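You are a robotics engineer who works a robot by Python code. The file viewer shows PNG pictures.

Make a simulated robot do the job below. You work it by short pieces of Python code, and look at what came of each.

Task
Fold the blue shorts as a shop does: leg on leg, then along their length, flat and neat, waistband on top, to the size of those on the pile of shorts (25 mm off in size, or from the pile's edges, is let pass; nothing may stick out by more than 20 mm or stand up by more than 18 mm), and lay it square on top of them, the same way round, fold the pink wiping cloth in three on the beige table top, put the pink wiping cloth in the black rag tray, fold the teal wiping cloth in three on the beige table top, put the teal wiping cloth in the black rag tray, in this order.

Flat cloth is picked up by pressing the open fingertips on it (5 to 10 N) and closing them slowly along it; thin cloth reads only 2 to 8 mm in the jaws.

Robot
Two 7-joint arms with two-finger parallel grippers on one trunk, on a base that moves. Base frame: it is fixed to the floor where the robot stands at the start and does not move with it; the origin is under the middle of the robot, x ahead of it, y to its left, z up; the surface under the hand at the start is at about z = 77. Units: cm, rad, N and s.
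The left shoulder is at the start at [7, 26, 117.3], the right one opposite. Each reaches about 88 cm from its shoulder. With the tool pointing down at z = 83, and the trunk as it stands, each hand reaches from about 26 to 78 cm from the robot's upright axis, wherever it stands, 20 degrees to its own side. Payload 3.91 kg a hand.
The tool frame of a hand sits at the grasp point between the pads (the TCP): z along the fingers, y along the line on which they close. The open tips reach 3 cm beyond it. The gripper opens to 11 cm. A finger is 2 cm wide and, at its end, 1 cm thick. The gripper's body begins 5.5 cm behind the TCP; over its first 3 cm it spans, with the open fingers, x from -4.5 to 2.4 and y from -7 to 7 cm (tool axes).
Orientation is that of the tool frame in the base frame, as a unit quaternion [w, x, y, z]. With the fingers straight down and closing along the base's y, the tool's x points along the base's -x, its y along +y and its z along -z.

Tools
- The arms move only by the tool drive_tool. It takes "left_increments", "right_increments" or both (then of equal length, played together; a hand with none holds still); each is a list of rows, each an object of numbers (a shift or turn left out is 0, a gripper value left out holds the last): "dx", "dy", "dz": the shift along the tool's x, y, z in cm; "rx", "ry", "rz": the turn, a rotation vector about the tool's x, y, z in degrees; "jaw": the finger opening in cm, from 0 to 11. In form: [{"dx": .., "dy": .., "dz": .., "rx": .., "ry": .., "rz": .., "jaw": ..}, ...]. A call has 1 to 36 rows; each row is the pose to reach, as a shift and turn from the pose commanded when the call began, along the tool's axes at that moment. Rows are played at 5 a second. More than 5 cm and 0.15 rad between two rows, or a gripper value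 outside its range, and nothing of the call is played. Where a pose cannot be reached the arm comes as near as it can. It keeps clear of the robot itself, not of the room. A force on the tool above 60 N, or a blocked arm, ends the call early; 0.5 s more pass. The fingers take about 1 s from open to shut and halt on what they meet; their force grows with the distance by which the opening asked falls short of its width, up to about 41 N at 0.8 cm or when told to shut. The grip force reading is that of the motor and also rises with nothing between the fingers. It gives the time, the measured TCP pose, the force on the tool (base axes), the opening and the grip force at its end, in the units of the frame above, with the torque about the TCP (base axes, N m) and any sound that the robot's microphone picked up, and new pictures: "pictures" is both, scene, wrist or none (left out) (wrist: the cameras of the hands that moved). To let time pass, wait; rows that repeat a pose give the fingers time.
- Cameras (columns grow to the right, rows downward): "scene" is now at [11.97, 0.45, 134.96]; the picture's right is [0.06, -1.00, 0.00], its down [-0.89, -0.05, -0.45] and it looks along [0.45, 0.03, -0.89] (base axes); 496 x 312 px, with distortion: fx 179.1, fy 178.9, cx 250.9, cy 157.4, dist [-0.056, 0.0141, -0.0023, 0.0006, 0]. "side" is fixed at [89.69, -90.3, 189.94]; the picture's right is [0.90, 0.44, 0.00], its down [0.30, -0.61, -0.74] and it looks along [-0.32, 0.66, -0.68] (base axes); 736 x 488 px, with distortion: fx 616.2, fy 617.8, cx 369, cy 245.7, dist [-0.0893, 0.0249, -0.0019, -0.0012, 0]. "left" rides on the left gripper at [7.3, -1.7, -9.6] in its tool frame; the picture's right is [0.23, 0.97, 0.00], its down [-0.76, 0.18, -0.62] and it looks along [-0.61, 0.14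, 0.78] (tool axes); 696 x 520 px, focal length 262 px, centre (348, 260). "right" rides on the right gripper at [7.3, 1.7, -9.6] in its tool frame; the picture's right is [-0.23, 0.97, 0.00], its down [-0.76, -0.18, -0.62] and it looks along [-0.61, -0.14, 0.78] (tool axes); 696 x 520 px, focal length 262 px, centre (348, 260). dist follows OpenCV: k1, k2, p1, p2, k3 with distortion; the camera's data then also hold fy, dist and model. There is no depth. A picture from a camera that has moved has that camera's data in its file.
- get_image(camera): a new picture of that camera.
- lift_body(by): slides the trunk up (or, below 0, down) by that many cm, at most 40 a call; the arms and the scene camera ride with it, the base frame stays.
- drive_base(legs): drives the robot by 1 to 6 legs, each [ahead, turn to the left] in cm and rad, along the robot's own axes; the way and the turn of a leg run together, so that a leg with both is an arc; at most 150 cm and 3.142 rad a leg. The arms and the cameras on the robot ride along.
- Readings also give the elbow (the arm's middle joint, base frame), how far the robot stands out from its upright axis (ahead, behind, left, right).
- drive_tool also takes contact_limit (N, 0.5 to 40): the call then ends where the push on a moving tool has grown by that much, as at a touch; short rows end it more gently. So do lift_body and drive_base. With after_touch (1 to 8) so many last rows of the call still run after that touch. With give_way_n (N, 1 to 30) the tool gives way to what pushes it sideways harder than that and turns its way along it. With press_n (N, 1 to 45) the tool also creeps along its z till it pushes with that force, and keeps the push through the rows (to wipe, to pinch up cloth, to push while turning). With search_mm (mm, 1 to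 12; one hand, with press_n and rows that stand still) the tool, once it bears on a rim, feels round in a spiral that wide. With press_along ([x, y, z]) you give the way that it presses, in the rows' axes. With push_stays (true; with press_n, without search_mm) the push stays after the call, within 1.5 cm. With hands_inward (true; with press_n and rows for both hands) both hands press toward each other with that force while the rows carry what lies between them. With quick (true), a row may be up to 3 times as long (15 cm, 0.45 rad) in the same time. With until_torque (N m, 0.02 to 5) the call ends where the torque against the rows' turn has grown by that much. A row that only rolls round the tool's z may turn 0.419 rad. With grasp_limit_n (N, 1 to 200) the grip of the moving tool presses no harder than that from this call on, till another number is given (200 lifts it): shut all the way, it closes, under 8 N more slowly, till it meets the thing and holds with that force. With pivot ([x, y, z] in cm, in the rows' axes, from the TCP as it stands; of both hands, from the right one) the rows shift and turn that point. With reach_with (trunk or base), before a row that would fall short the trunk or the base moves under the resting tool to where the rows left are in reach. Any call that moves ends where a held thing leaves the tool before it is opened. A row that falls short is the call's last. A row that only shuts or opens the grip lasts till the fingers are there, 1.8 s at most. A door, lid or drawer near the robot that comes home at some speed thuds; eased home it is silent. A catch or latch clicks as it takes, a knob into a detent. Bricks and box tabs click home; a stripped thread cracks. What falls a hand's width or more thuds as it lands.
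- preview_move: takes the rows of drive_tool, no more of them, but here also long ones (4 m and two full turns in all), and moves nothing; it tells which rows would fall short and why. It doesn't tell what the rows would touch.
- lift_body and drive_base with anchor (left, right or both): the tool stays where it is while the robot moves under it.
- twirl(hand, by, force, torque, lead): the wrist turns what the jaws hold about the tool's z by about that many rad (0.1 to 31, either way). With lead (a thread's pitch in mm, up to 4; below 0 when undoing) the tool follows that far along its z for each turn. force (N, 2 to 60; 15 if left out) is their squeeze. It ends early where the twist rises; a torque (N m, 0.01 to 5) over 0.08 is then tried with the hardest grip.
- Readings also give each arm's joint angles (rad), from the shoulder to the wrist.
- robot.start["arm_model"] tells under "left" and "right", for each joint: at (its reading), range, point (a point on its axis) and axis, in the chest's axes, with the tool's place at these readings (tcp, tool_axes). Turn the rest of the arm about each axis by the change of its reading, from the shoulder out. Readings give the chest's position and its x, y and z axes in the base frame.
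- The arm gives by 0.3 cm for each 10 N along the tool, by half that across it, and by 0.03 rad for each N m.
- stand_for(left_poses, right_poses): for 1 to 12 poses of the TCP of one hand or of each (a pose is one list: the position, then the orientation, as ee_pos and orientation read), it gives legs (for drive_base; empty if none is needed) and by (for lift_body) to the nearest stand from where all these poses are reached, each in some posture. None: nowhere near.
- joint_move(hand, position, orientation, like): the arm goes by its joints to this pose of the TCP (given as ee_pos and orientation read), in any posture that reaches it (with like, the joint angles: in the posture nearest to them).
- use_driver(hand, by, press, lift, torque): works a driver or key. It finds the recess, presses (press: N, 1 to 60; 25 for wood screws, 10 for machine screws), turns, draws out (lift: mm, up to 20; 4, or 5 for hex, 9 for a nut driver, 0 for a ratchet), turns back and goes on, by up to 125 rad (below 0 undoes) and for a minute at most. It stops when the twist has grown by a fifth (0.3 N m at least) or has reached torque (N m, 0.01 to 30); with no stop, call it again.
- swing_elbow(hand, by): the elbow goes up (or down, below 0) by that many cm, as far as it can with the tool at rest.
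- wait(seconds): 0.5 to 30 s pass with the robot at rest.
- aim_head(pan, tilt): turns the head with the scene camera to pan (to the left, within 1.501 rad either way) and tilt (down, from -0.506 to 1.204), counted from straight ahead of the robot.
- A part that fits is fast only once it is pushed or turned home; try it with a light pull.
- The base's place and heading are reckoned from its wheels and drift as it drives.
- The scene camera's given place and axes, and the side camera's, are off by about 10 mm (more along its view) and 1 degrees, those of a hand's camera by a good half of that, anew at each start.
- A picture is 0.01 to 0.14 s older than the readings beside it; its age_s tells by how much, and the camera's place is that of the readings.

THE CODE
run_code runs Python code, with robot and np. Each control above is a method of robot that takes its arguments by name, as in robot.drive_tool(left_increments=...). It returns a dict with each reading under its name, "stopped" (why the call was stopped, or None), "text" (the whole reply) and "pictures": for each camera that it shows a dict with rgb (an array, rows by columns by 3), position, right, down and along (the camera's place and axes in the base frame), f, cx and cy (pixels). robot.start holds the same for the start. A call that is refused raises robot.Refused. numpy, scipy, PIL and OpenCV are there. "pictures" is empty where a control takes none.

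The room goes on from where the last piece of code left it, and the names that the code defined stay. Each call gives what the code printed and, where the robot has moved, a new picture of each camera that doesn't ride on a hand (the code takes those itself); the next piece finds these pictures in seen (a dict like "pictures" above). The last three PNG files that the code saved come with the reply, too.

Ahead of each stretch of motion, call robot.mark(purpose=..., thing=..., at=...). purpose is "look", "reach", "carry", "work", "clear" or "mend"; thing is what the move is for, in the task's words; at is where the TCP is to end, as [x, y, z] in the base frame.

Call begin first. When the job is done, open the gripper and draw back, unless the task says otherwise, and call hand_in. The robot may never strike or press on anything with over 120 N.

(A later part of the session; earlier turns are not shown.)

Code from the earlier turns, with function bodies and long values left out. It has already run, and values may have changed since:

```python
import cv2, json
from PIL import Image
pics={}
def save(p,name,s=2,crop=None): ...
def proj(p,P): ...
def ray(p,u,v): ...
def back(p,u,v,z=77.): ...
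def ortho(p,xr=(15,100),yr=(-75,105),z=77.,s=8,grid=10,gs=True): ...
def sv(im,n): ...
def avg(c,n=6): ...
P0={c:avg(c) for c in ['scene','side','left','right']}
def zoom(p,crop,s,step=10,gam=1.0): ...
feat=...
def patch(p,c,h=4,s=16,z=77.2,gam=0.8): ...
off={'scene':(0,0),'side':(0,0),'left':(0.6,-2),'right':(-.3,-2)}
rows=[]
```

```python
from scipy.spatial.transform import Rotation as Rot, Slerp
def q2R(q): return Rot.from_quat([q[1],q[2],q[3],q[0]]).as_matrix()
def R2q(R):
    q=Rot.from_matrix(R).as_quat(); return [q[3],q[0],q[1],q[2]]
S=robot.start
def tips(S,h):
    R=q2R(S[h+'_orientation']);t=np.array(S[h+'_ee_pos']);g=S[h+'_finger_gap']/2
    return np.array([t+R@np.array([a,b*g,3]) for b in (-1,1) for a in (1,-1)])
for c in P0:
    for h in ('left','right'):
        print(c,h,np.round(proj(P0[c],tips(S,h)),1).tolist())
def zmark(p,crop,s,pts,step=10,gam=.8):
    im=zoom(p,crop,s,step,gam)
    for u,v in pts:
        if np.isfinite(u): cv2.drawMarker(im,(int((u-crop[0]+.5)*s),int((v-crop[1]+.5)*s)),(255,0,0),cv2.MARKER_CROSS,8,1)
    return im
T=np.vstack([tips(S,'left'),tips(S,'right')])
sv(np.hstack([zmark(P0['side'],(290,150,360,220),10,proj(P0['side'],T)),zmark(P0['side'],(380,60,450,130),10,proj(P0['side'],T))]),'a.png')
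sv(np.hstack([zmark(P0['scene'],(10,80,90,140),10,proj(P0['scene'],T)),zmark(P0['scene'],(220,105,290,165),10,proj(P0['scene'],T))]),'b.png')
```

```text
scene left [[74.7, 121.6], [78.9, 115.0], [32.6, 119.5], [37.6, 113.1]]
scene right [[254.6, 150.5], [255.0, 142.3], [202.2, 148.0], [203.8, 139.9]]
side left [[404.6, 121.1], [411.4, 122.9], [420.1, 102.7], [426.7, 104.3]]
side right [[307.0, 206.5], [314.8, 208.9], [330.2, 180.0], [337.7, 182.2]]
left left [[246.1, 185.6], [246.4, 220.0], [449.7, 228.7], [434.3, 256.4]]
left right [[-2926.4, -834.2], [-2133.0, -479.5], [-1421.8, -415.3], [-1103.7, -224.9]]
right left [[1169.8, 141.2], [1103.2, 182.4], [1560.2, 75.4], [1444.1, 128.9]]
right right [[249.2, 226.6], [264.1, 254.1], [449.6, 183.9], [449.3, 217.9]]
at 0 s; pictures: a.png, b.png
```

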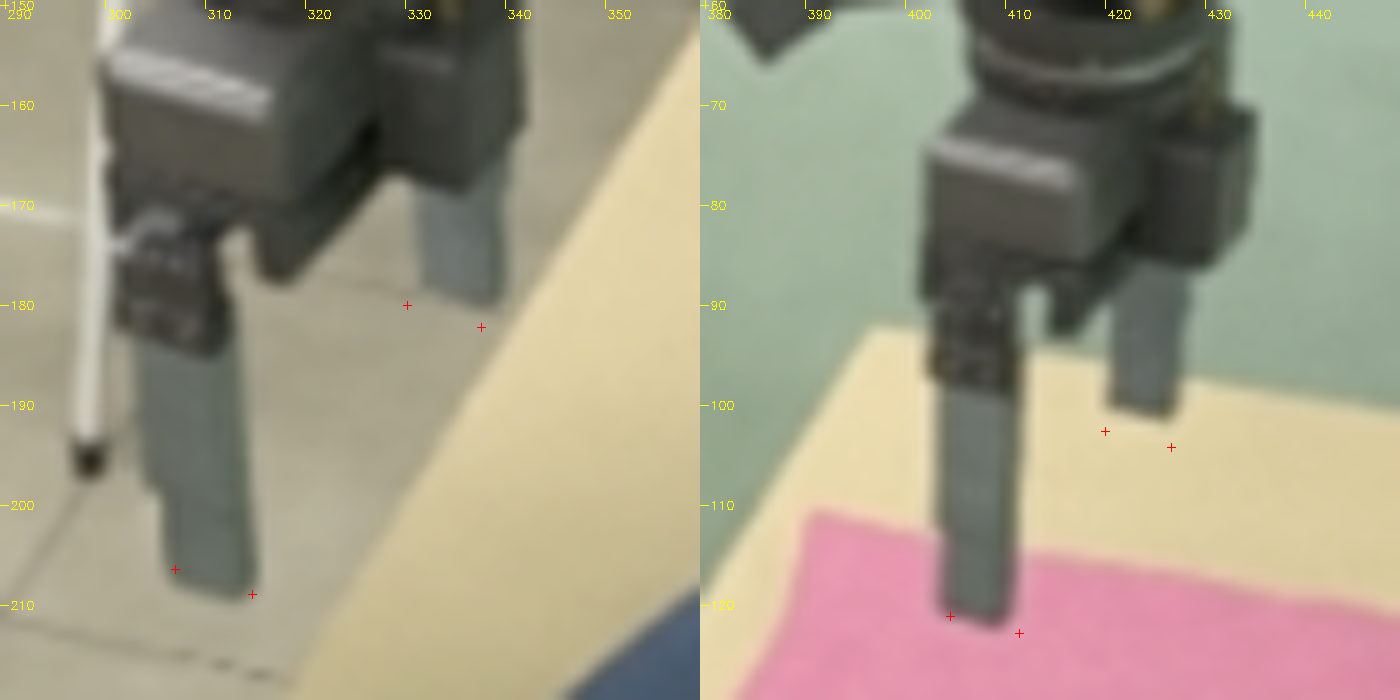

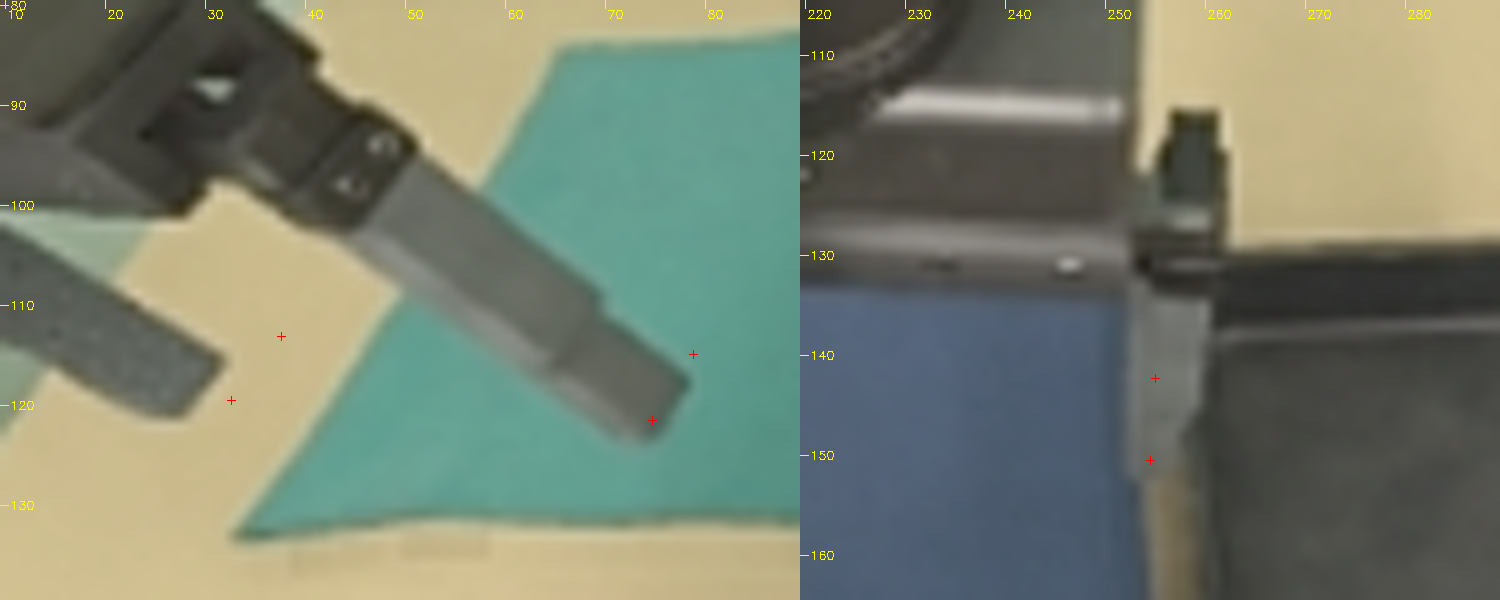

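```python
from scipy.optimize import least_squares
pk={'scene':{'teal_nr':(66,65),'teal_fr':(62,64),'teal_nl':(68,63),'teal_fl':(62,60),'pink_fr':(65,66),'pink_fl':(68,60),'w_far':(66,62),'w_near':(78,56),'h_near_out':(65,65),'h_far_out':(62,68)},
'side':{'teal_nr':(66,64),'teal_fr':(64,64),'teal_nl':(70,66),'teal_fl':(70,68),'pink_fr':(65,65),'pink_fl':(70,64),'pink_nr':(66,64),'w_far':(62,70),'w_near':(62,65),'h_far_out':(63,64),'h_far_in':(67,66),'h_near_in':(67,62),'crotch':(69,61)},
'left':{'teal_nr':(63,69),'teal_nl':(73,67),'pink_fr':(60,66),'pink_fl':(72,63),'w_far':(70,62),'w_near':(82,63),'h_far_in':(60,68),'crotch':(57,68)},
'right':{'teal_fr':(84,79),'w_far':(74,70),'h_near_out':(67,66),'h_far_in':(63,64),'h_near_in':(65,65),'crotch':(67,65)}}
obs=[]
for c in pk:
    for k,(a,b) in pk[c].items():
        ctr=np.add(feat[k],off[c]); X=[ctr[0]+(64-b)/16,ctr[1]+(64-a)/16,77.2]
        obs.append((c,k,proj(P0[c],X)))
fobs=[('left','left',1,-1,0,(236,182)),('left','left',-1,-1,0,(237,216.5)),('left','left',1,1,0,(446,226.5)),('left','left',-1,1,0,(432,252.5)),
('right','right',1,-1,0,(232,224)),('right','right',-1,-1,0,(247.5,251.5)),('right','right',1,1,0,(440.5,177.5)),('right','right',-1,1,0,(441,212)),
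('side','right',1,1,0,(332,178.5)),('side','right',-1,1,0,(339.3,180.5)),('side','left',1,1,0,(420.3,100.3)),('side','left',-1,1,0,(426.8,101.8)),
('side','right',1,-1,1,(306,208)),('side','right',-1,-1,1,(314.5,210)),('side','left',1,-1,1,(403.5,121)),('side','left',-1,-1,1,(410,122.8)),
('scene','left',1,1,0,(27.5,121.8)),('scene','left',-1,1,0,(32,115.2)),('scene','left',1,-1,1,(74.5,124)),('scene','left',-1,-1,1,(78.5,117.5)),('scene','right',1,-1,0,(252,152.3))]
def corr(p,d):
    q=dict(p);M=np.stack([p['right'],p['down'],p['along']],1)
    q['position']=np.array(p['position'])+M@d[:3]
    M2=M@Rot.from_rotvec(np.radians(d[3:6])).as_matrix()
    q['right'],q['down'],q['along']=M2.T; return q
cams=['scene','side','left','right'];keys=list(feat)
def res(x,vb=False):
    C={c:corr(P0[c],x[6*i:6*i+6]) for i,c in enumerate(cams)}
    g,l,w,zt=x[24:28];F=x[28:].reshape(-1,3);r=[]
    for c,k,uv in obs:
        e=proj(C[c],F[keys.index(k)])-uv;r+=list(e/(0.5 if c in('scene','side') else 0.7))
        if vb:print(c,k,e.round(1))
    for c,h,a,b,o,uv in fobs:
        X=np.array(S[h+'_ee_pos'])+q2R(S[h+'_orientation'])@np.array([a*w,b*(g+o*.8),l])
        e=proj(C[c],X)-uv;r+=list(e/(0.6 if c in('scene','side') else 1.2))
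        if vb:print(c,h,e.round(1))
    for i,c in enumerate(cams):
        k=1 if i<2 else .6
        r+=list(x[6*i:6*i+3]/(np.array([.6,.6,1])*k))+list(x[6*i+3:6*i+6]/(.7*k))
    r+=[(g-5.55)/.15,(l-3)/.15,(w-1)/.1,(zt-77.3)/.7]+list((F[:,2]-zt)/.2)
    return np.array(r)
x0=np.r_[np.zeros(24),5.5,3,1,77.2,np.array([[*feat[k],77.2] for k in keys]).ravel()]
sol=least_squares(res,x0);x=sol.x
print(x[:24].reshape(4,6).round(2),x[24:28].round(2),sol.cost)
CAL={c:x[6*i:6*i+6] for i,c in enumerate(cams)}
F0={k:x[28+3*i:31+3*i] for i,k in enumerate(keys)}
for k in F0:print(k,F0[k].round(2))
_=res(x,True)
```

```text
[[ 0.21 -0.45 -0.39 -0.1   0.8   0.2 ]
 [-0.32 -0.34 -0.44 -0.31  0.    0.32]
 [ 0.4   0.13  0.08 -0.03 -0.28  0.17]
 [ 0.61  0.08  0.32 -0.3   0.31  0.55]] [ 5.65  3.06  0.97 77.62] 22.361490076519726
teal_nr [48.86 62.   77.49]
teal_fr [77.04 63.4  77.52]
teal_nl [46.74 89.8  77.61]
teal_fl [74.98 91.37 77.63]
pink_fr [45.43 60.94 77.54]
pink_fl [40.99 88.51 77.67]
pink_nr [17.45 56.69 77.62]
w_far [69.99 51.41 77.9 ]
w_near [31.22 46.92 78.12]
h_near_out [24.49 -2.09 77.63]
h_far_out [87.38  5.23 77.64]
h_far_in [59.37  1.85 77.56]
h_near_in [52.52  0.95 77.48]
crotch [53.92 20.22 77.35]
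scene teal_nr [-0.   0.1]
scene teal_fr [ 0.2 -0.1]
scene teal_nl [-0.   0.1]
scene teal_fl [0.1 0.1]
scene pink_fr [-0.1 -0.2]
scene pink_fl [-0.  0.]
scene w_far [-0.  0.]
scene w_near [0.  0.3]
scene h_near_out [ 0.2 -0.2]
scene h_far_out [-0.1 -0. ]
side teal_nr [-0.1 -0.2]
side teal_fr [-0.1 -0. ]
side teal_nl [-0. -0.]
side teal_fl [ 0.  -0.1]
side pink_fr [ 0.3 -0.3]
side pink_fl [ 0.2 -0. ]
side pink_nr [-0. -0.]
side w_far [0.  0.2]
side w_near [-0.7  1. ]
side h_far_out [-0.   0.1]
side h_far_in [ 0.3 -0.3]
side h_near_in [-0.2 -0.1]
side crotch [ 0.1 -0.1]
left teal_nr [-0.2  0.3]
left teal_nl [-0.   0.1]
left pink_fr [-0.3 -0.4]
left pink_fl [-0.  -0.2]
left w_far [ 0.6 -0.3]
left w_near [0.5 0.4]
left h_far_in [ 0.  -0.2]
left crotch [-0.5  0.2]
right teal_fr [0.2 0.2]
right w_far [-0.3  0.1]
right h_near_out [ 0.1 -0.2]
right h_far_in [-0.5 -0.1]
right h_near_in [0.1 0.4]
right crotch [ 0.4 -0.2]
left left [-0.3  0.1]
left left [ 0.1 -0.4]
left left [ 0.4 -0.5]
left left [-0.2  0.8]
right right [-0.1  0.4]
right right [0.7 0.1]
right right [-0.2 -0.1]
right right [-0.1 -0.4]
side right [-0.3 -0.1]
side right [-0.3 -0. ]
side left [0.3 0.2]
side left [0.2 0.2]
side right [ 0.4 -0.2]
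side right [-0.5  0.1]
side left [0.2 0. ]
side left [ 0.4 -0.1]
scene left [-0.4 -0.2]
scene left [0.1 0. ]
scene left [ 0.2 -0.1]
scene left [ 0.1 -0.1]
scene right [-0.2  0.2]
at 0 s; pictures: none, as the robot has not moved
```

```python
C0={c:corr(P0[c],CAL[c]) for c in cams}
def tri(*o):
    A=np.zeros((3,3));b=np.zeros(3);L=[]
    for p,uv in o:
        d=ray(p,*uv);M=np.eye(3)-np.outer(d,d);A+=M;b+=M@p['position'];L.append((M,p['position']))
    X=np.linalg.solve(A,b);return X.round(2),[round(float(np.linalg.norm(M@(X-o))),2) for M,o in L]
sc,sd=C0['scene'],C0['side']
print('top hem near',tri((sc,(356,114.3)),(sd,(358,472.5))))
print('2nd hem near',tri((sc,(353.5,118)),(sd,(351.5,462.5))))
print('fold far',tri((sc,(301.5,66)),(sd,(527,437.5))))
print('fold near',tri((sc,(308.5,108.5)),(sd,(402,392.5))))
for z in (79,80,81,82):
    print(z,[back(sc,*uv,z).round(1).tolist() for uv in [(355,67.5),(365.5,96),(348,119),(362,99)]])
sv(ortho(sc,(50,100),(-55,-10),z=81,s=20,grid=5),'a.png')
sv(ortho(sd,(50,100),(-55,-10),z=81,s=20,grid=5),'b.png')
sv(zoom(P0['side'],(90,100,330,450),4,20,0.6),'c.png')
```

```text
top hem near (array([ 62.91, -41.28,  79.03]), [0.03, 0.03])
2nd hem near (array([ 60.87, -39.88,  78.96]), [0.04, 0.04])
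fold far (array([ 90.39, -20.64,  79.88]), [0.02, 0.02])
fold near (array([ 63.59, -21.37,  79.91]), [0.17, 0.17])
79 [[93.0, -47.7, 79.0], [73.8, -48.1, 79.0], [60.2, -37.4, 79.0], [71.8, -46.0, 79.0]]
80 [[91.6, -46.8, 80.0], [72.7, -47.2, 80.0], [59.3, -36.7, 80.0], [70.8, -45.2, 80.0]]
81 [[90.1, -46.0, 81.0], [71.6, -46.4, 81.0], [58.5, -36.1, 81.0], [69.7, -44.4, 81.0]]
82 [[88.7, -45.1, 82.0], [70.5, -45.5, 82.0], [57.6, -35.4, 82.0], [68.7, -43.6, 82.0]]
at 0 s; pictures: a.png, b.png, c.png
```

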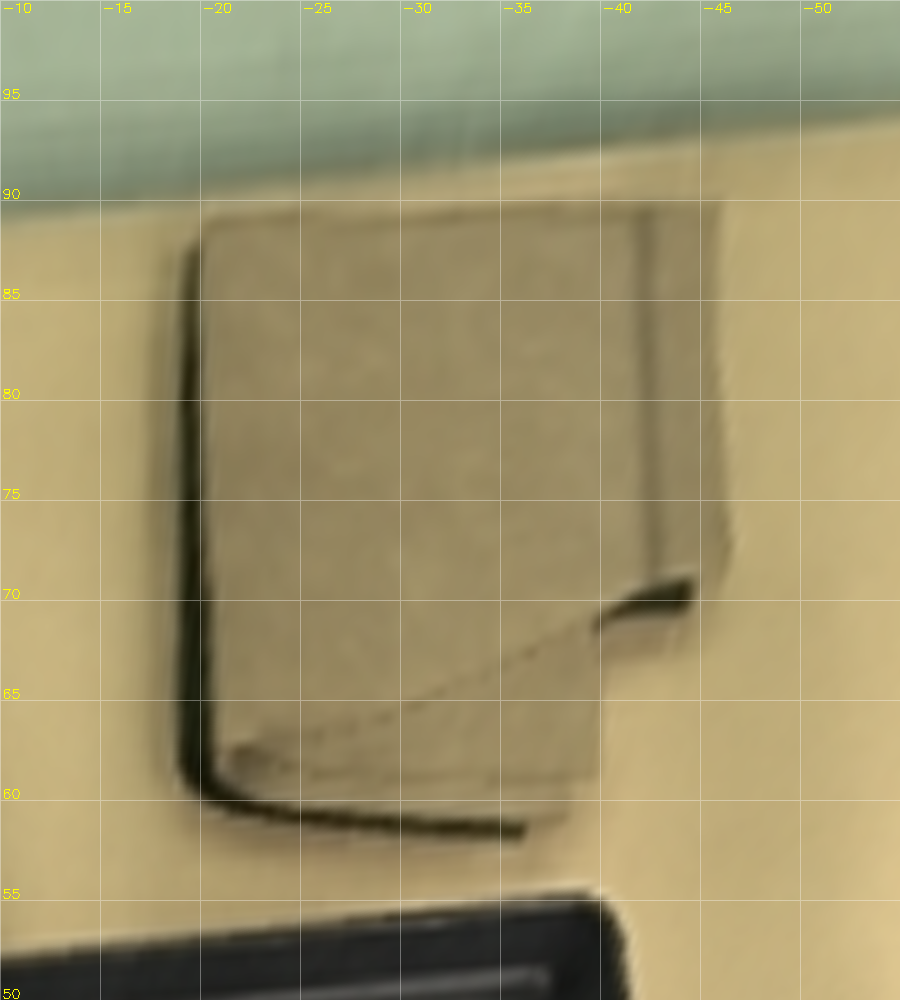

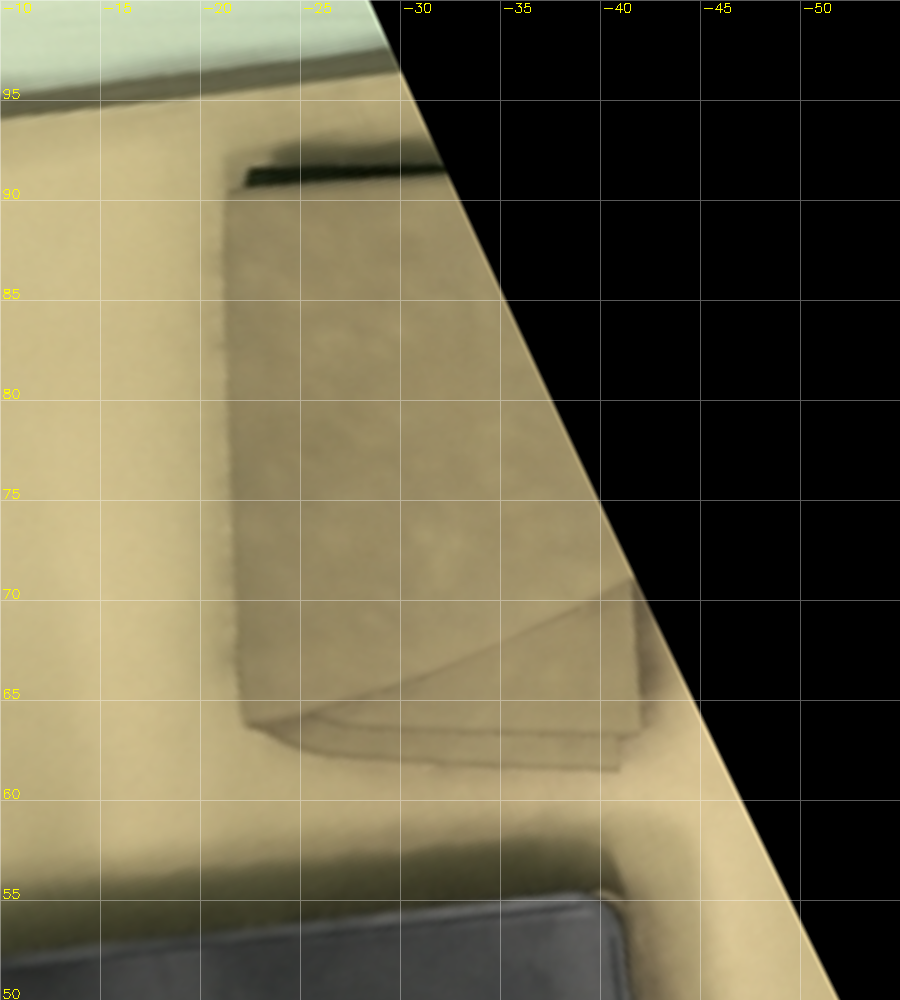

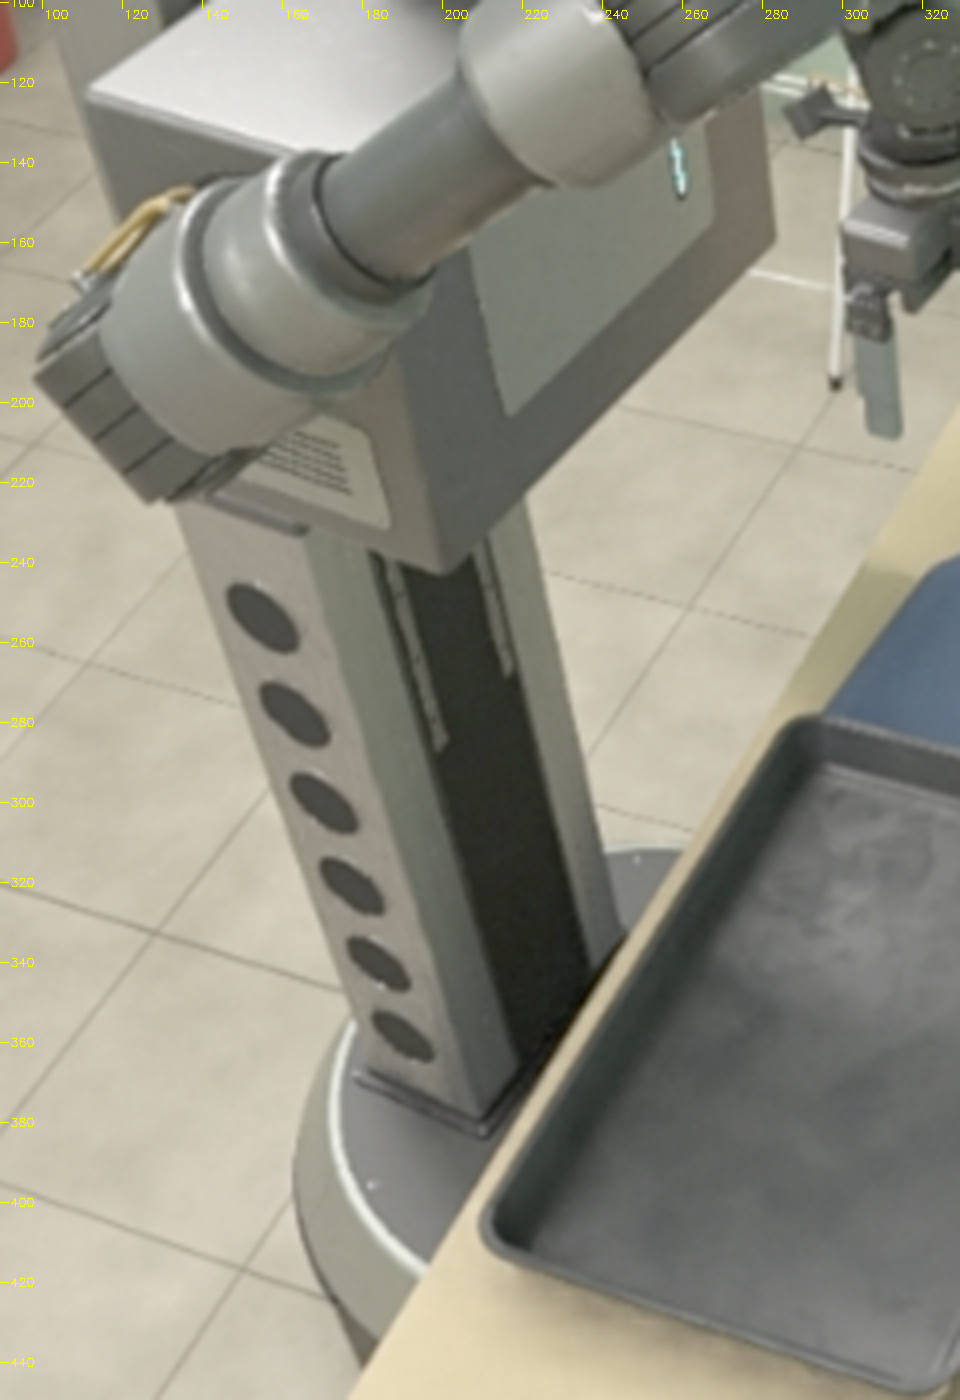

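```python
def sym(uvr,uvl):
    o=sd['position'];a=ray(sd,*uvr);b=ray(sd,*uvl)
    A=np.array([[a[0],-b[0]],[a[1],b[1]]]);t=np.linalg.solve(A,[0,-2*o[1]]);return (o+a*t[0]).round(1),(o+b*t[1]).round(1)
print('column',sym((210,380),(244,330)),sym((166,236),(221,222)))
print('chest',sym((200,243),(283,160)))
for uv in [(206,216),(454,201),(376,63),(44,76)]: print(back(sc,*uv,77.3).round(1))
for uv in [(397,92),(594,128),(546,487),(155,487)]: print(back(sd,*uv,77.3).round(1))
print('tray',[back(sc,*uv,81).round(1) for uv in [(264,201),(387,193),(361,126),(261,130)]])
def Rtool(yaw=0,pitch=0,roll=0):
    # yaw about base z; pitch>0: fingers point ahead (+x); roll>0: fingers point left (+y)
    R0=np.diag([-1.,1,-1])
    return Rot.from_euler('z',yaw,degrees=True).as_matrix()@Rot.from_euler('x',roll,degrees=True).as_matrix()@Rot.from_euler('y',-pitch,degrees=True).as_matrix()@R0
def pose(p,R): return [*map(float,p),*map(float,R2q(R))]
for yaw in (6,96,-84):
  for pit in (0,):
    R=Rtool(yaw,pit)
    try:
        r=robot.stand_for(left_poses=[pose((69,49,80.3),R),pose((32,45,81),R)],right_poses=[pose((86,7,80.3),R),pose((26,0,81),R)])
        print(yaw,pit,r['text'])
    except Exception as e: print(e)
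```

```text
column (array([ -6.6, -10.1,  25.7]), array([-6.6, 10.1, 28.6])) (array([ -6.2, -10.2,  88. ]), array([-6.2, 10.2, 76.8]))
chest (array([ 12.6, -17.4,  99.1]), array([12.6, 17.4, 99. ]))
[20.  14.1 77.3]
[ 28.4 -69.4  77.3]
[100.2 -61.5  77.3]
[ 80.3 105.8  77.3]
[ 9.6 98.3 77.3]
[ 80.7 105.5  77.3]
[ 96.7 -27.9  77.3]
[ 28.6 -60.6  77.3]
tray [array([24.9, -3.7, 81. ]), array([ 29.2, -43.2,  81. ]), array([ 55.4, -40.6,  81. ]), array([51.1, -2.1, 81. ])]
6 0 legs: [[0.0, 1.107], [33.54, 0.0], [0.0, -0.845]]
by: 10.0
96 0 legs: [[0.0, 1.107], [33.54, 0.0], [0.0, -0.845]]
by: 10.0
-84 0 legs: [[0.0, 0.321], [23.72, 0.0], [0.0, -0.059]]
by: 10.0
at 0 s; pictures: scene, side
```

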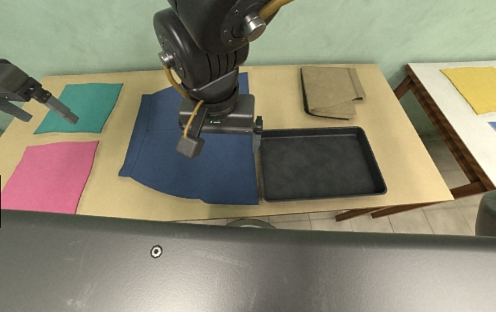

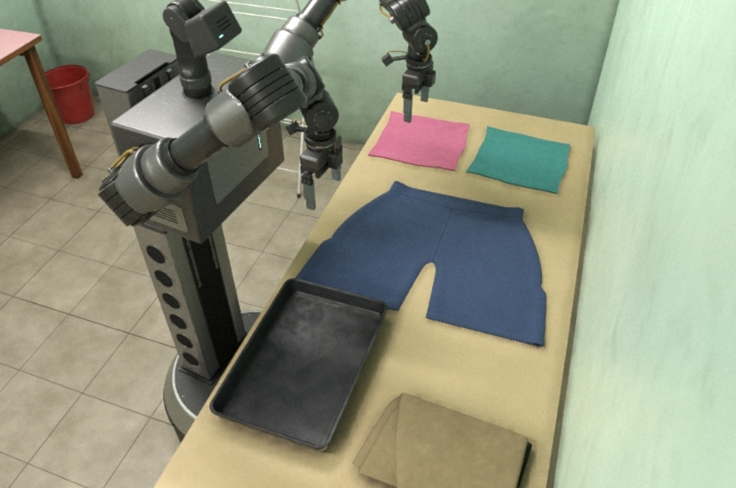

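```python
TH=np.radians(6.4);RT=Rot.from_euler('z',TH).as_matrix()
def W(p): return np.asarray(p,float)@RT.T      # table -> base
def Tb(p): return np.asarray(p,float)@RT       # base -> table
def toT(p):
    q=dict(p)
    for k in('position','right','down','along'): q[k]=Tb(p[k])
    return q
def cam(c,n=3): return toT(corr(avg(c,n),CAL[c]))
for k in F0: print(k,Tb(F0[k]).round(2))
T0={c:toT(C0[c]) for c in cams}
sv(ortho(T0['side'],(15,98),(-20,55),z=77.6,s=14,grid=5),'a.png')
sv(ortho(T0['side'],(15,98),(45,100),z=77.5,s=14,grid=5),'b.png')
sv(ortho(T0['scene'],(15,98),(-75,5),z=80,s=14,grid=5),'c.png')
def mask(p,name):
    hsv=cv2.cvtColor(p['rgb'] if isinstance(p,dict) else p,cv2.COLOR_RGB2HSV).astype(int);h,s,v=hsv[...,0],hsv[...,1],hsv[...,2]
    if name=='blue': return (h>100)&(h<122)&(s>60)&(v>30)
    if name=='pink': return ((h>155)|(h<2))&(s>60)&(v>70)
    if name=='teal': return (h>76)&(h<98)&(s>85)&(v>40)
def outline(p,name,z,xr=(10,100),yr=(-75,100),s=10):
    im=ortho(p,xr,yr,z=z,s=s,gs=False);m=mask(im,name).astype(np.uint8)
    m=cv2.morphologyEx(m,cv2.MORPH_OPEN,np.ones((3,3),np.uint8))
    cs,_=cv2.findContours(m,cv2.RETR_EXTERNAL,cv2.CHAIN_APPROX_NONE);c=max(cs,key=cv2.contourArea)[:,0,:]
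    return np.stack([xr[1]-c[:,1]/s,yr[1]-c[:,0]/s],1)
O0=outline(T0['side'],'blue',77.6)
for v in np.arange(-4,44,2.):
    m=abs(O0[:,1]-v)<.11
    if m.any():print(v,O0[m,0].min().round(1),O0[m,0].max().round(1),((O0[m,0].min()+O0[m,0].max())/2).round(2))
```

```text
teal_nr [55.47 56.17 77.49]
teal_fr [83.63 54.42 77.52]
teal_nl [56.45 84.03 77.61]
teal_fl [84.7  82.44 77.63]
pink_fr [51.94 55.5  77.54]
pink_fl [50.6  83.39 77.67]
pink_nr [23.66 54.39 77.62]
w_far [75.28 43.28 77.9 ]
w_near [36.26 43.15 78.12]
h_near_out [24.1  -4.81 77.63]
h_far_out [87.41 -4.54 77.64]
h_far_in [59.21 -4.78 77.56]
h_near_in [52.3  -4.91 77.48]
crotch [55.83 14.08 77.35]
-4.0 49.2 87.1 68.15
-2.0 24.9 87.0 55.95
0.0 25.0 86.8 55.9
2.0 25.2 86.7 55.95
4.0 25.4 86.5 55.95
6.0 25.6 86.3 55.95
8.0 25.7 86.1 55.9
10.0 26.0 85.8 55.9
12.0 26.5 85.4 55.95
14.0 27.7 84.1 55.9
16.0 27.8 83.9 55.85
18.0 28.1 83.6 55.85
20.0 28.5 83.2 55.85
22.0 29.0 82.7 55.85
24.0 29.5 82.2 55.85
26.0 30.1 81.5 55.8
28.0 30.9 80.7 55.8
30.0 31.8 79.8 55.8
32.0 32.6 78.9 55.75
34.0 33.7 77.9 55.8
36.0 34.7 76.9 55.8
38.0 35.9 75.7 55.8
40.0 36.4 75.0 55.7
42.0 36.4 75.0 55.7
at 0 s; pictures: a.png, b.png, c.png
```

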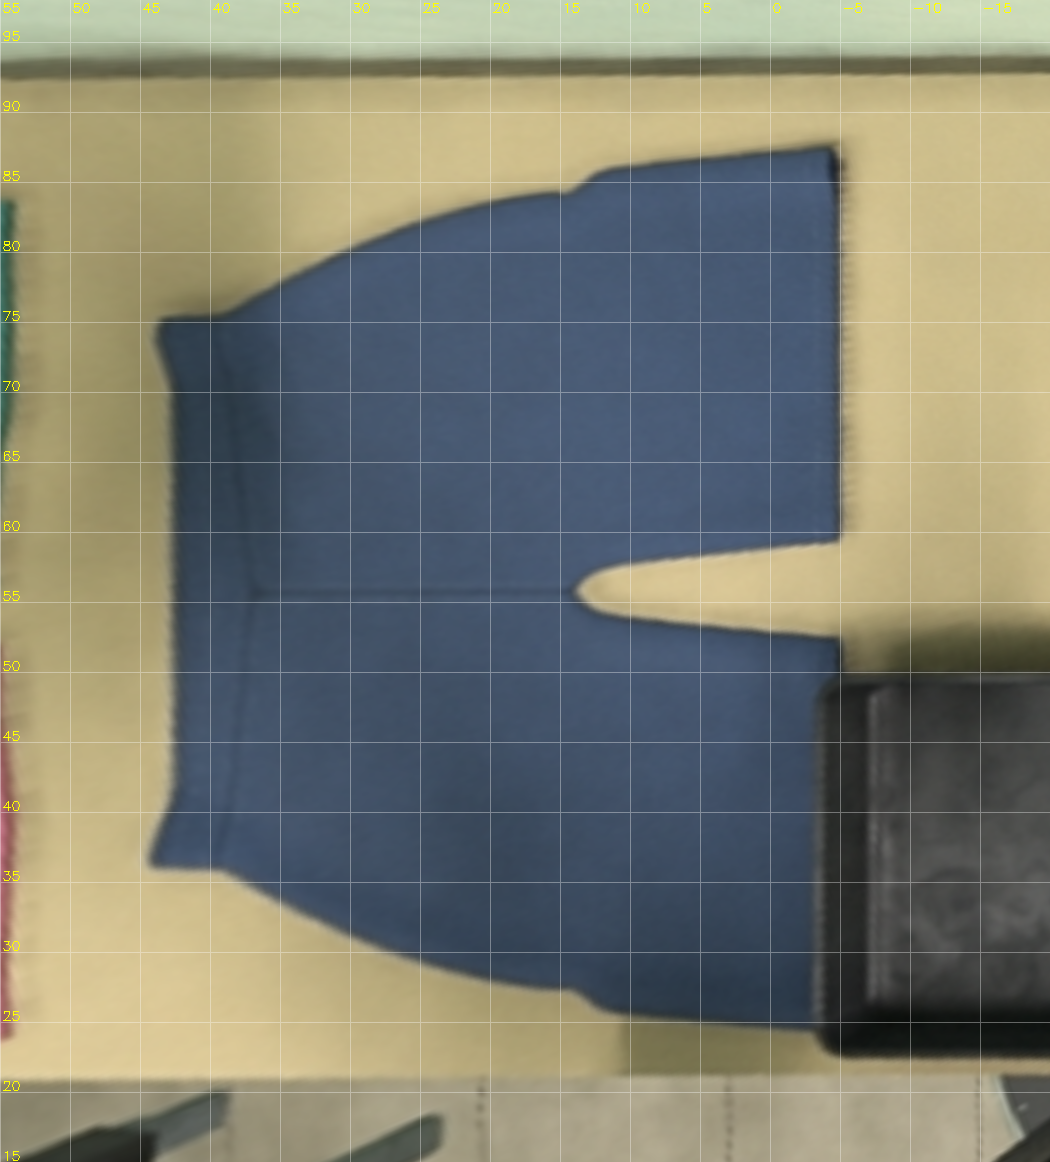

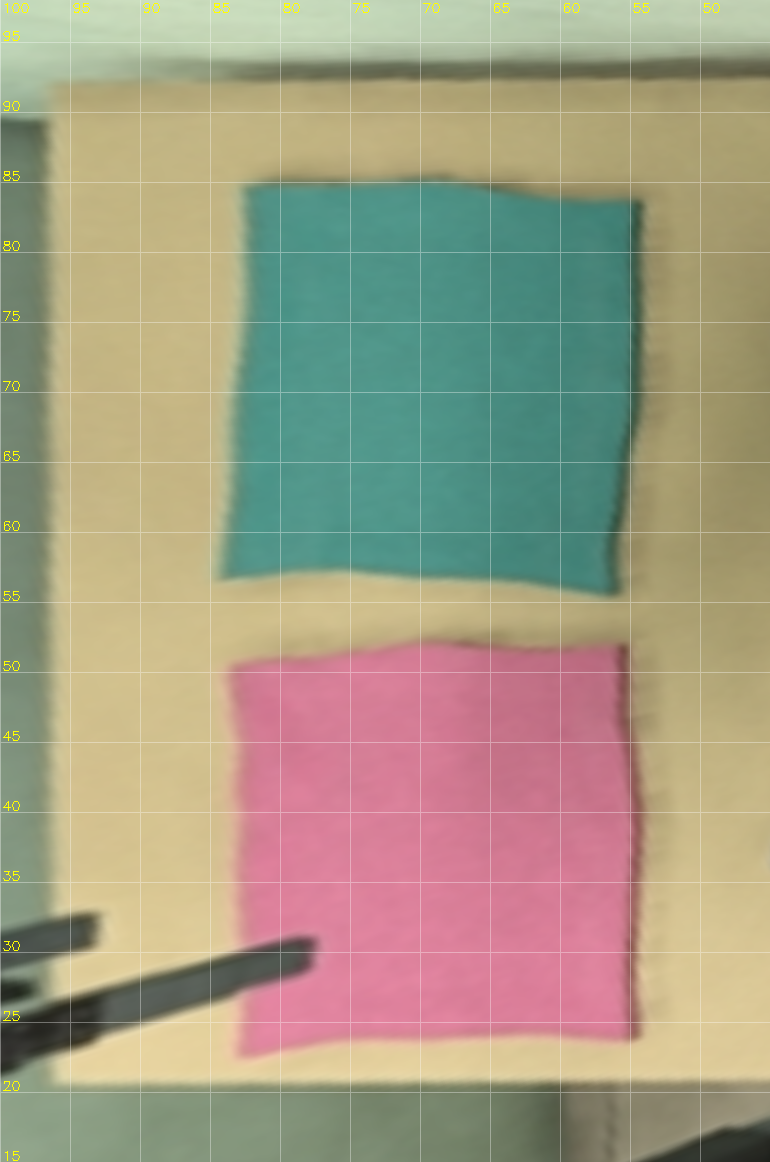

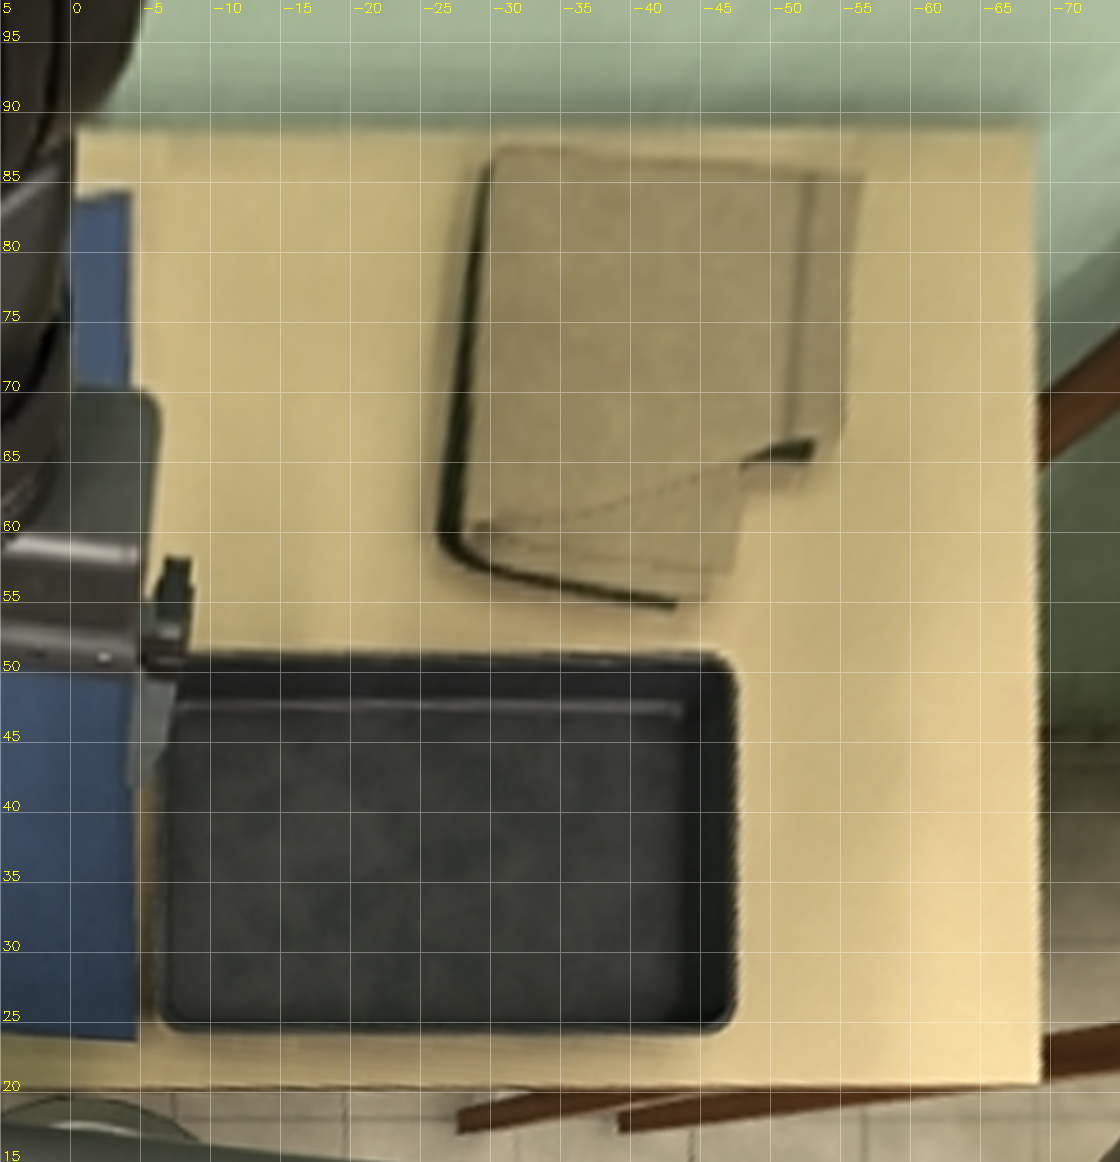

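```python
ST=robot.start
def curT(h):
    return Tb(ST[h+'_ee_pos']), RT.T@q2R(ST[h+'_orientation'])
def baseT():
    x,y,a=ST['robot x, y, heading'];p=Tb([x,y,0]);return p[0],p[1],np.degrees(a-TH)
def mkrows(p0,R0,path):
    out=[]
    for p,R,j in path:
        d=R0.T@(np.asarray(p,float)-p0);r=np.degrees(Rot.from_matrix(R0.T@R).as_rotvec())
        row=dict(dx=d[0],dy=d[1],dz=d[2],rx=r[0],ry=r[1],rz=r[2])
        row={k:round(float(v),3) for k,v in row.items()}
        if j is not None: row['jaw']=round(float(j),2)
        out.append(row)
    return out
def asif(stand,path):
    u,v,a,lift=stand;cu,cv_,ca=baseT()
    M=Rot.from_euler('z',ca-a,degrees=True).as_matrix()
    return [(M@(np.asarray(p,float)-[u,v,lift])+[cu,cv_,0],M@R,j) for p,R,j in path]
def prev(L=None,Rr=None,stand=None):
    kw={}
    for h,pa in(('left',L),('right',Rr)):
        if pa is None: continue
        if stand is not None: pa=asif(stand,pa)
        kw[h+'_increments']=mkrows(*curT(h),pa)
    try: return robot.preview_move(**kw)
    except robot.Refused as e: return {'text':'REFUSED '+str(e)}
ZT=77.4;ZP=ZT+3.1
def arc(u0,v,uc,ts,pit,k=0.93):
    r=u0-uc
    return [((uc+r*np.cos(t),v,ZP+k*r*np.sin(t)),Rtool(0,pit(t)),None) for t in ts]
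ts=np.radians(np.arange(0,181,20))
for st in [(14,22,0,0),(18,22,0,0),(14,22,0,10),(10,22,0,0),(14,25,-15,0)]:
    L=arc(74.5,39.6,55.85,ts,lambda t:0);Rr=arc(86,-1.3,55.85,ts,lambda t:10*np.cos(t))
    r=prev(L,Rr,st);print(st,r['text'],'\n')
print(r.keys())
```

```text
(14, 22, 0, 0) left hand would fall short: row 1, 2, 3, 4, 5, 6, 7, 8, 9, 10 (row 1: joint 1, 2 at its end (1 is at the shoulder); short by 17.6 cm and 0.0 rad; the last pose is in reach with the trunk moved by 5.0 cm; with reach_with the robot looks for a place from which the rows are in reach)
right hand would fall short: row 1, 2, 3, 4, 5, 6, 7, 8, 9, 10 (row 1: joint 3, 7 at its end (1 is at the shoulder); short by 24.4 cm and 0.07 rad; the last pose is in reach with the trunk moved by 10.0 cm; with reach_with the robot looks for a place from which the rows are in reach) 

(18, 22, 0, 0) left hand would fall short: row 1, 2, 3, 4, 5, 6, 7, 8, 9, 10 (row 1: joint 1, 2 at its end (1 is at the shoulder); short by 15.6 cm and 0.0 rad; the last pose is in reach with the trunk moved by 10.0 cm; with reach_with the robot looks for a place from which the rows are in reach)
right hand would fall short: row 1, 2, 3, 4, 5, 6, 7, 8, 9, 10 (row 1: joint 3, 7 at its end (1 is at the shoulder); short by 21.3 cm and 0.07 rad; the last pose is in reach with the trunk moved by 10.0 cm; with reach_with the robot looks for a place from which the rows are in reach) 

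(14, 22, 0, 10) left hand would fall short: row 1, 2, 3, 4, 5, 6, 7, 8, 9, 10 (row 1: joint 1, 2 at its end (1 is at the shoulder); short by 23.6 cm and 0.0 rad; another posture of the arm reaches the last pose; with reach_with the robot looks for a place from which the rows are in reach)
right hand would fall short: row 1, 2, 3, 4, 5, 6, 7, 8, 9, 10 (row 1: joint 3, 7 at its end (1 is at the shoulder); short by 27.8 cm and 0.087 rad; another posture of the arm reaches the last pose; with reach_with the robot looks for a place from which the rows are in reach) 

(10, 22, 0, 0) left hand would fall short: row 1, 2, 3, 4, 5, 6, 7, 8, 9, 10 (row 1: joint 1, 2 at its end (1 is at the shoulder); short by 19.8 cm and 0.0 rad; the last pose is in reach with the trunk moved by 10.0 cm; with reach_with the robot looks for a place from which the rows are in reach)
right hand would fall short: row 1, 2, 3, 4, 5, 6, 7, 8, 9, 10 (row 1: joint 3, 7 at its end (1 is at the shoulder); short by 27.5 cm and 0.087 rad; the last pose is in reach with the trunk moved by 10.0 cm; with reach_with the robot looks for a place from which the rows are in reach) 

(14, 25, -15, 0) left hand would fall short: row 1, 2, 3, 4, 5, 6, 7, 8, 9, 10 (row 1: joint 1, 2 at its end (1 is at the shoulder); short by 7.2 cm and 0.052 rad; the last pose is in reach with the trunk moved by 10.0 cm; with reach_with the robot looks for a place from which the rows are in reach)
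right hand would fall short: row 1, 2, 3, 4, 5, 6, 7, 8, 9, 10 (row 1: joint 3, 7 at its end (1 is at the shoulder); short by 24.8 cm and 0.14 rad; the last pose is in reach with the trunk moved by 10.0 cm; with reach_with the robot looks for a place from which the rows are in reach) 

dict_keys(['stopped', 'text', 'left hand would fall short', 'right hand would fall short', 'pictures'])
at 0 s; pictures: scene, side
```

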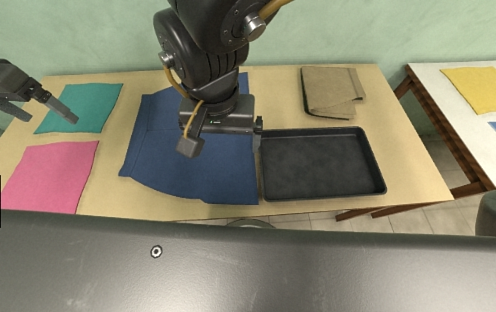

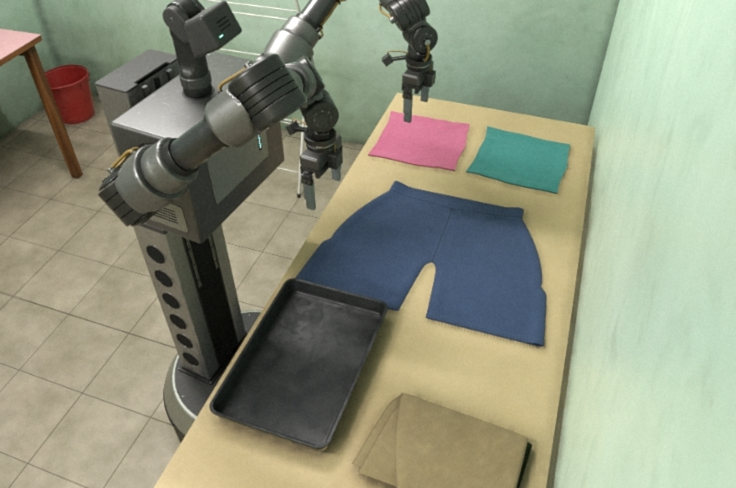

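```python
AM={h:{k:np.array(v,float) for k,v in robot.start['arm_model'][h].items()} for h in('left','right')}
def rod(a,t):
    K=np.array([[0,-a[2],a[1]],[a[2],0,-a[0]],[-a[1],a[0],0]]);return np.eye(3)+np.sin(t)*K+(1-np.cos(t))*K@K
for h in AM:
    AM[h]['axis']/=np.linalg.norm(AM[h]['axis'],axis=1)[:,None]
    U,_,Vt=np.linalg.svd(AM[h]['tool_axes'].T);AM[h]['R']=U@Vt
def fk(h,q):
    m=AM[h];R=np.eye(3);t=np.zeros(3);pts=[];ax=[]
    for i in range(7):
        p=m['point'][i];a=m['axis'][i];pts.append(R@p+t);ax.append(R@a)
        Ri=rod(a,q[i]-m['at'][i]);t=R@(p-Ri@p)+t;R=R@Ri
    return R@m['tcp']+t,R@m['R'],np.array(pts),np.array(ax)
def jac(p,pts,ax): return np.vstack([np.cross(ax,p-pts).T,30*ax.T])
def ik(h,p,R,q0,it=60,mg=0.03,center=0.0):
    q=np.array(q0,float);lo=AM[h]['range'][:,0]+mg;hi=AM[h]['range'][:,1]-mg
    for i in range(it):
        pp,RR,pts,ax=fk(h,q);e=np.r_[p-pp,30*Rot.from_matrix(R@RR.T).as_rotvec()]
        if np.linalg.norm(e)<.02 and (center==0 or i>8):break
        J=jac(pp,pts,ax);free=np.ones(7,bool)
        for _ in range(3):
            Jf=J*free;Jp=Jf.T@np.linalg.inv(Jf@Jf.T+1.0*np.eye(6));dq=Jp@e
            if center:
                z=(q-(lo+hi)/2)/((hi-lo)/2);g=-center*z**5*free
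                dq=dq+(np.eye(7)-np.linalg.pinv(Jf)@Jf)@g*(i<8)
            bad=((q<=lo+1e-6)&(dq<0))|((q>=hi-1e-6)&(dq>0))
            if not (bad&free).any():break
            free&=~bad
        dq*=min(1,.3/(np.abs(dq).max()+1e-9));q=np.clip(q+dq,lo,hi)
    pp,RR,pts,ax=fk(h,q);e=np.r_[p-pp,30*Rot.from_matrix(R@RR.T).as_rotvec()]
    return q,np.linalg.norm(e),pts
CH0=117.27
def chestpose(stand,p,R):
    u,v,a,lift=stand;M=Rot.from_euler('z',-a,degrees=True).as_matrix()
    return M@(np.asarray(p,float)-[u,v,CH0+lift]),M@R
rng=np.random.default_rng(0)
def sols(h,p,R,n=60):
    out=[]
    for i in range(n):
        q,e,pts=ik(h,p,R,rng.uniform(AM[h]['range'][:,0],AM[h]['range'][:,1]))
        if e<.1 and all(np.abs(q-o[0]).max()>.35 for o in out): out.append((q,pts))
    return sorted(out,key=lambda o:o[0][2])
np.set_printoptions(precision=2,suppress=True,linewidth=170)
for h in AM: print(h,fk(h,np.zeros(7))[0],fk(h,np.zeros(7))[1],fk(h,np.zeros(7))[2],fk(h,np.zeros(7))[3],sep='\n')
for h,p,pit in[('right',(70,-23,-37),10),('right',(40,-23,-8),0),('right',(30,-23,-37),30),('left',(58,18,-37),0),('left',(40,18,-37),30)]:
    print(h,p,pit)
    for q,pts in sols(h,np.array(p,float),Rtool(0,pit)): print('  ',q,pts[3])
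```

```text
left
[  6.97  26.   -87.78]
[[-1.  0. -0.]
 [ 0.  1.  0.]
 [ 0.  0. -1.]]
[[  6.99  18.75   0.01]
 [  6.99  25.98   0.02]
 [  6.99  25.98 -11.33]
 [ 10.08  25.99 -37.82]
 [  6.98  25.99 -61.03]
 [  6.98  25.99 -68.78]
 [  6.97  26.   -74.28]]
[[ 0. -1. -0.]
 [ 1. -0.  0.]
 [ 0. -0.  1.]
 [-0. -1. -0.]
 [ 1. -0. -0.]
 [-0. -1. -0.]
 [ 0. -0.  1.]]
right
[  7.01 -26.01 -87.8 ]
[[-1. -0.  0.]
 [-0.  1.  0.]
 [-0.  0. -1.]]
[[  6.99 -18.81   0.  ]
 [  6.99 -26.05  -0.  ]
 [  7.   -26.04 -11.35]
 [ 10.1  -26.04 -37.84]
 [  7.   -26.03 -61.05]
 [  7.01 -26.02 -68.8 ]
 [  7.01 -26.02 -74.3 ]]
[[ 0. -1. -0.]
 [-1. -0. -0.]
 [ 0.  0. -1.]
 [ 0. -1. -0.]
 [-1. -0. -0.]
 [ 0. -1. -0.]
 [ 0.  0. -1.]]
right (70, -23, -37) 10
   [ 1.66  0.14 -2.51  0.97 -0.68  0.39  2.63] [ 44.78 -29.58   0.78]
   [ 1.5   0.22 -1.95  0.8  -1.09  0.11  2.23] [ 44.38 -31.39  -3.92]
   [ 1.39  0.22 -1.56  0.67 -1.25 -0.16  1.99] [ 43.96 -31.41  -6.8 ]
   [ 0.9  -0.1  -0.16  0.86  0.98 -1.61 -0.79] [ 38.41 -21.7  -20.87]
   [ 0.81 -0.04 -0.12  1.04  0.34 -1.68 -0.22] [ 36.45 -24.13 -23.88]
   [ 0.93  0.05  0.05  0.81 -1.06 -1.57  1.  ] [ 39.21 -27.94 -19.99]
   [ 1.39 -0.33  1.58  0.69  1.23 -0.12 -1.92] [ 43.24 -16.82  -6.52]
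   [ 1.67 -0.24  2.54  0.98  0.65  0.41 -2.56] [ 44.22 -18.69   1.  ]
right (40, -23, -8) 0
right (30, -23, -37) 30
left (58, 18, -37) 0
   [ 1.55  0.31 -1.95  1.35 -1.19  0.06  2.63] [43.87 34.77 -1.83]
   [ 1.39  0.34 -1.6   1.28 -1.44 -0.14  2.5 ] [43.08 35.57 -6.8 ]
left (40, 18, -37) 30
   [ 1.7  -0.02 -2.53  2.38 -1.15 -0.95 -2.33] [44.8  23.57  2.29]
   [ 1.19  0.49 -2.36  2.39  1.42 -1.74  0.84] [ 38.03  41.95 -14.9 ]
   [ 0.76  0.66 -1.7   2.38  0.9  -1.77  0.79] [ 28.63  46.67 -23.32]
   [ 0.38  0.6  -1.15  2.37  0.5  -1.79  0.74] [ 20.39  45.1  -29.92]
   [-0.1  -0.08 -0.09  2.37 -0.57 -1.79  0.59] [  6.21  22.73 -37.8 ]
at 0 s; pictures: none, as the robot has not moved
```

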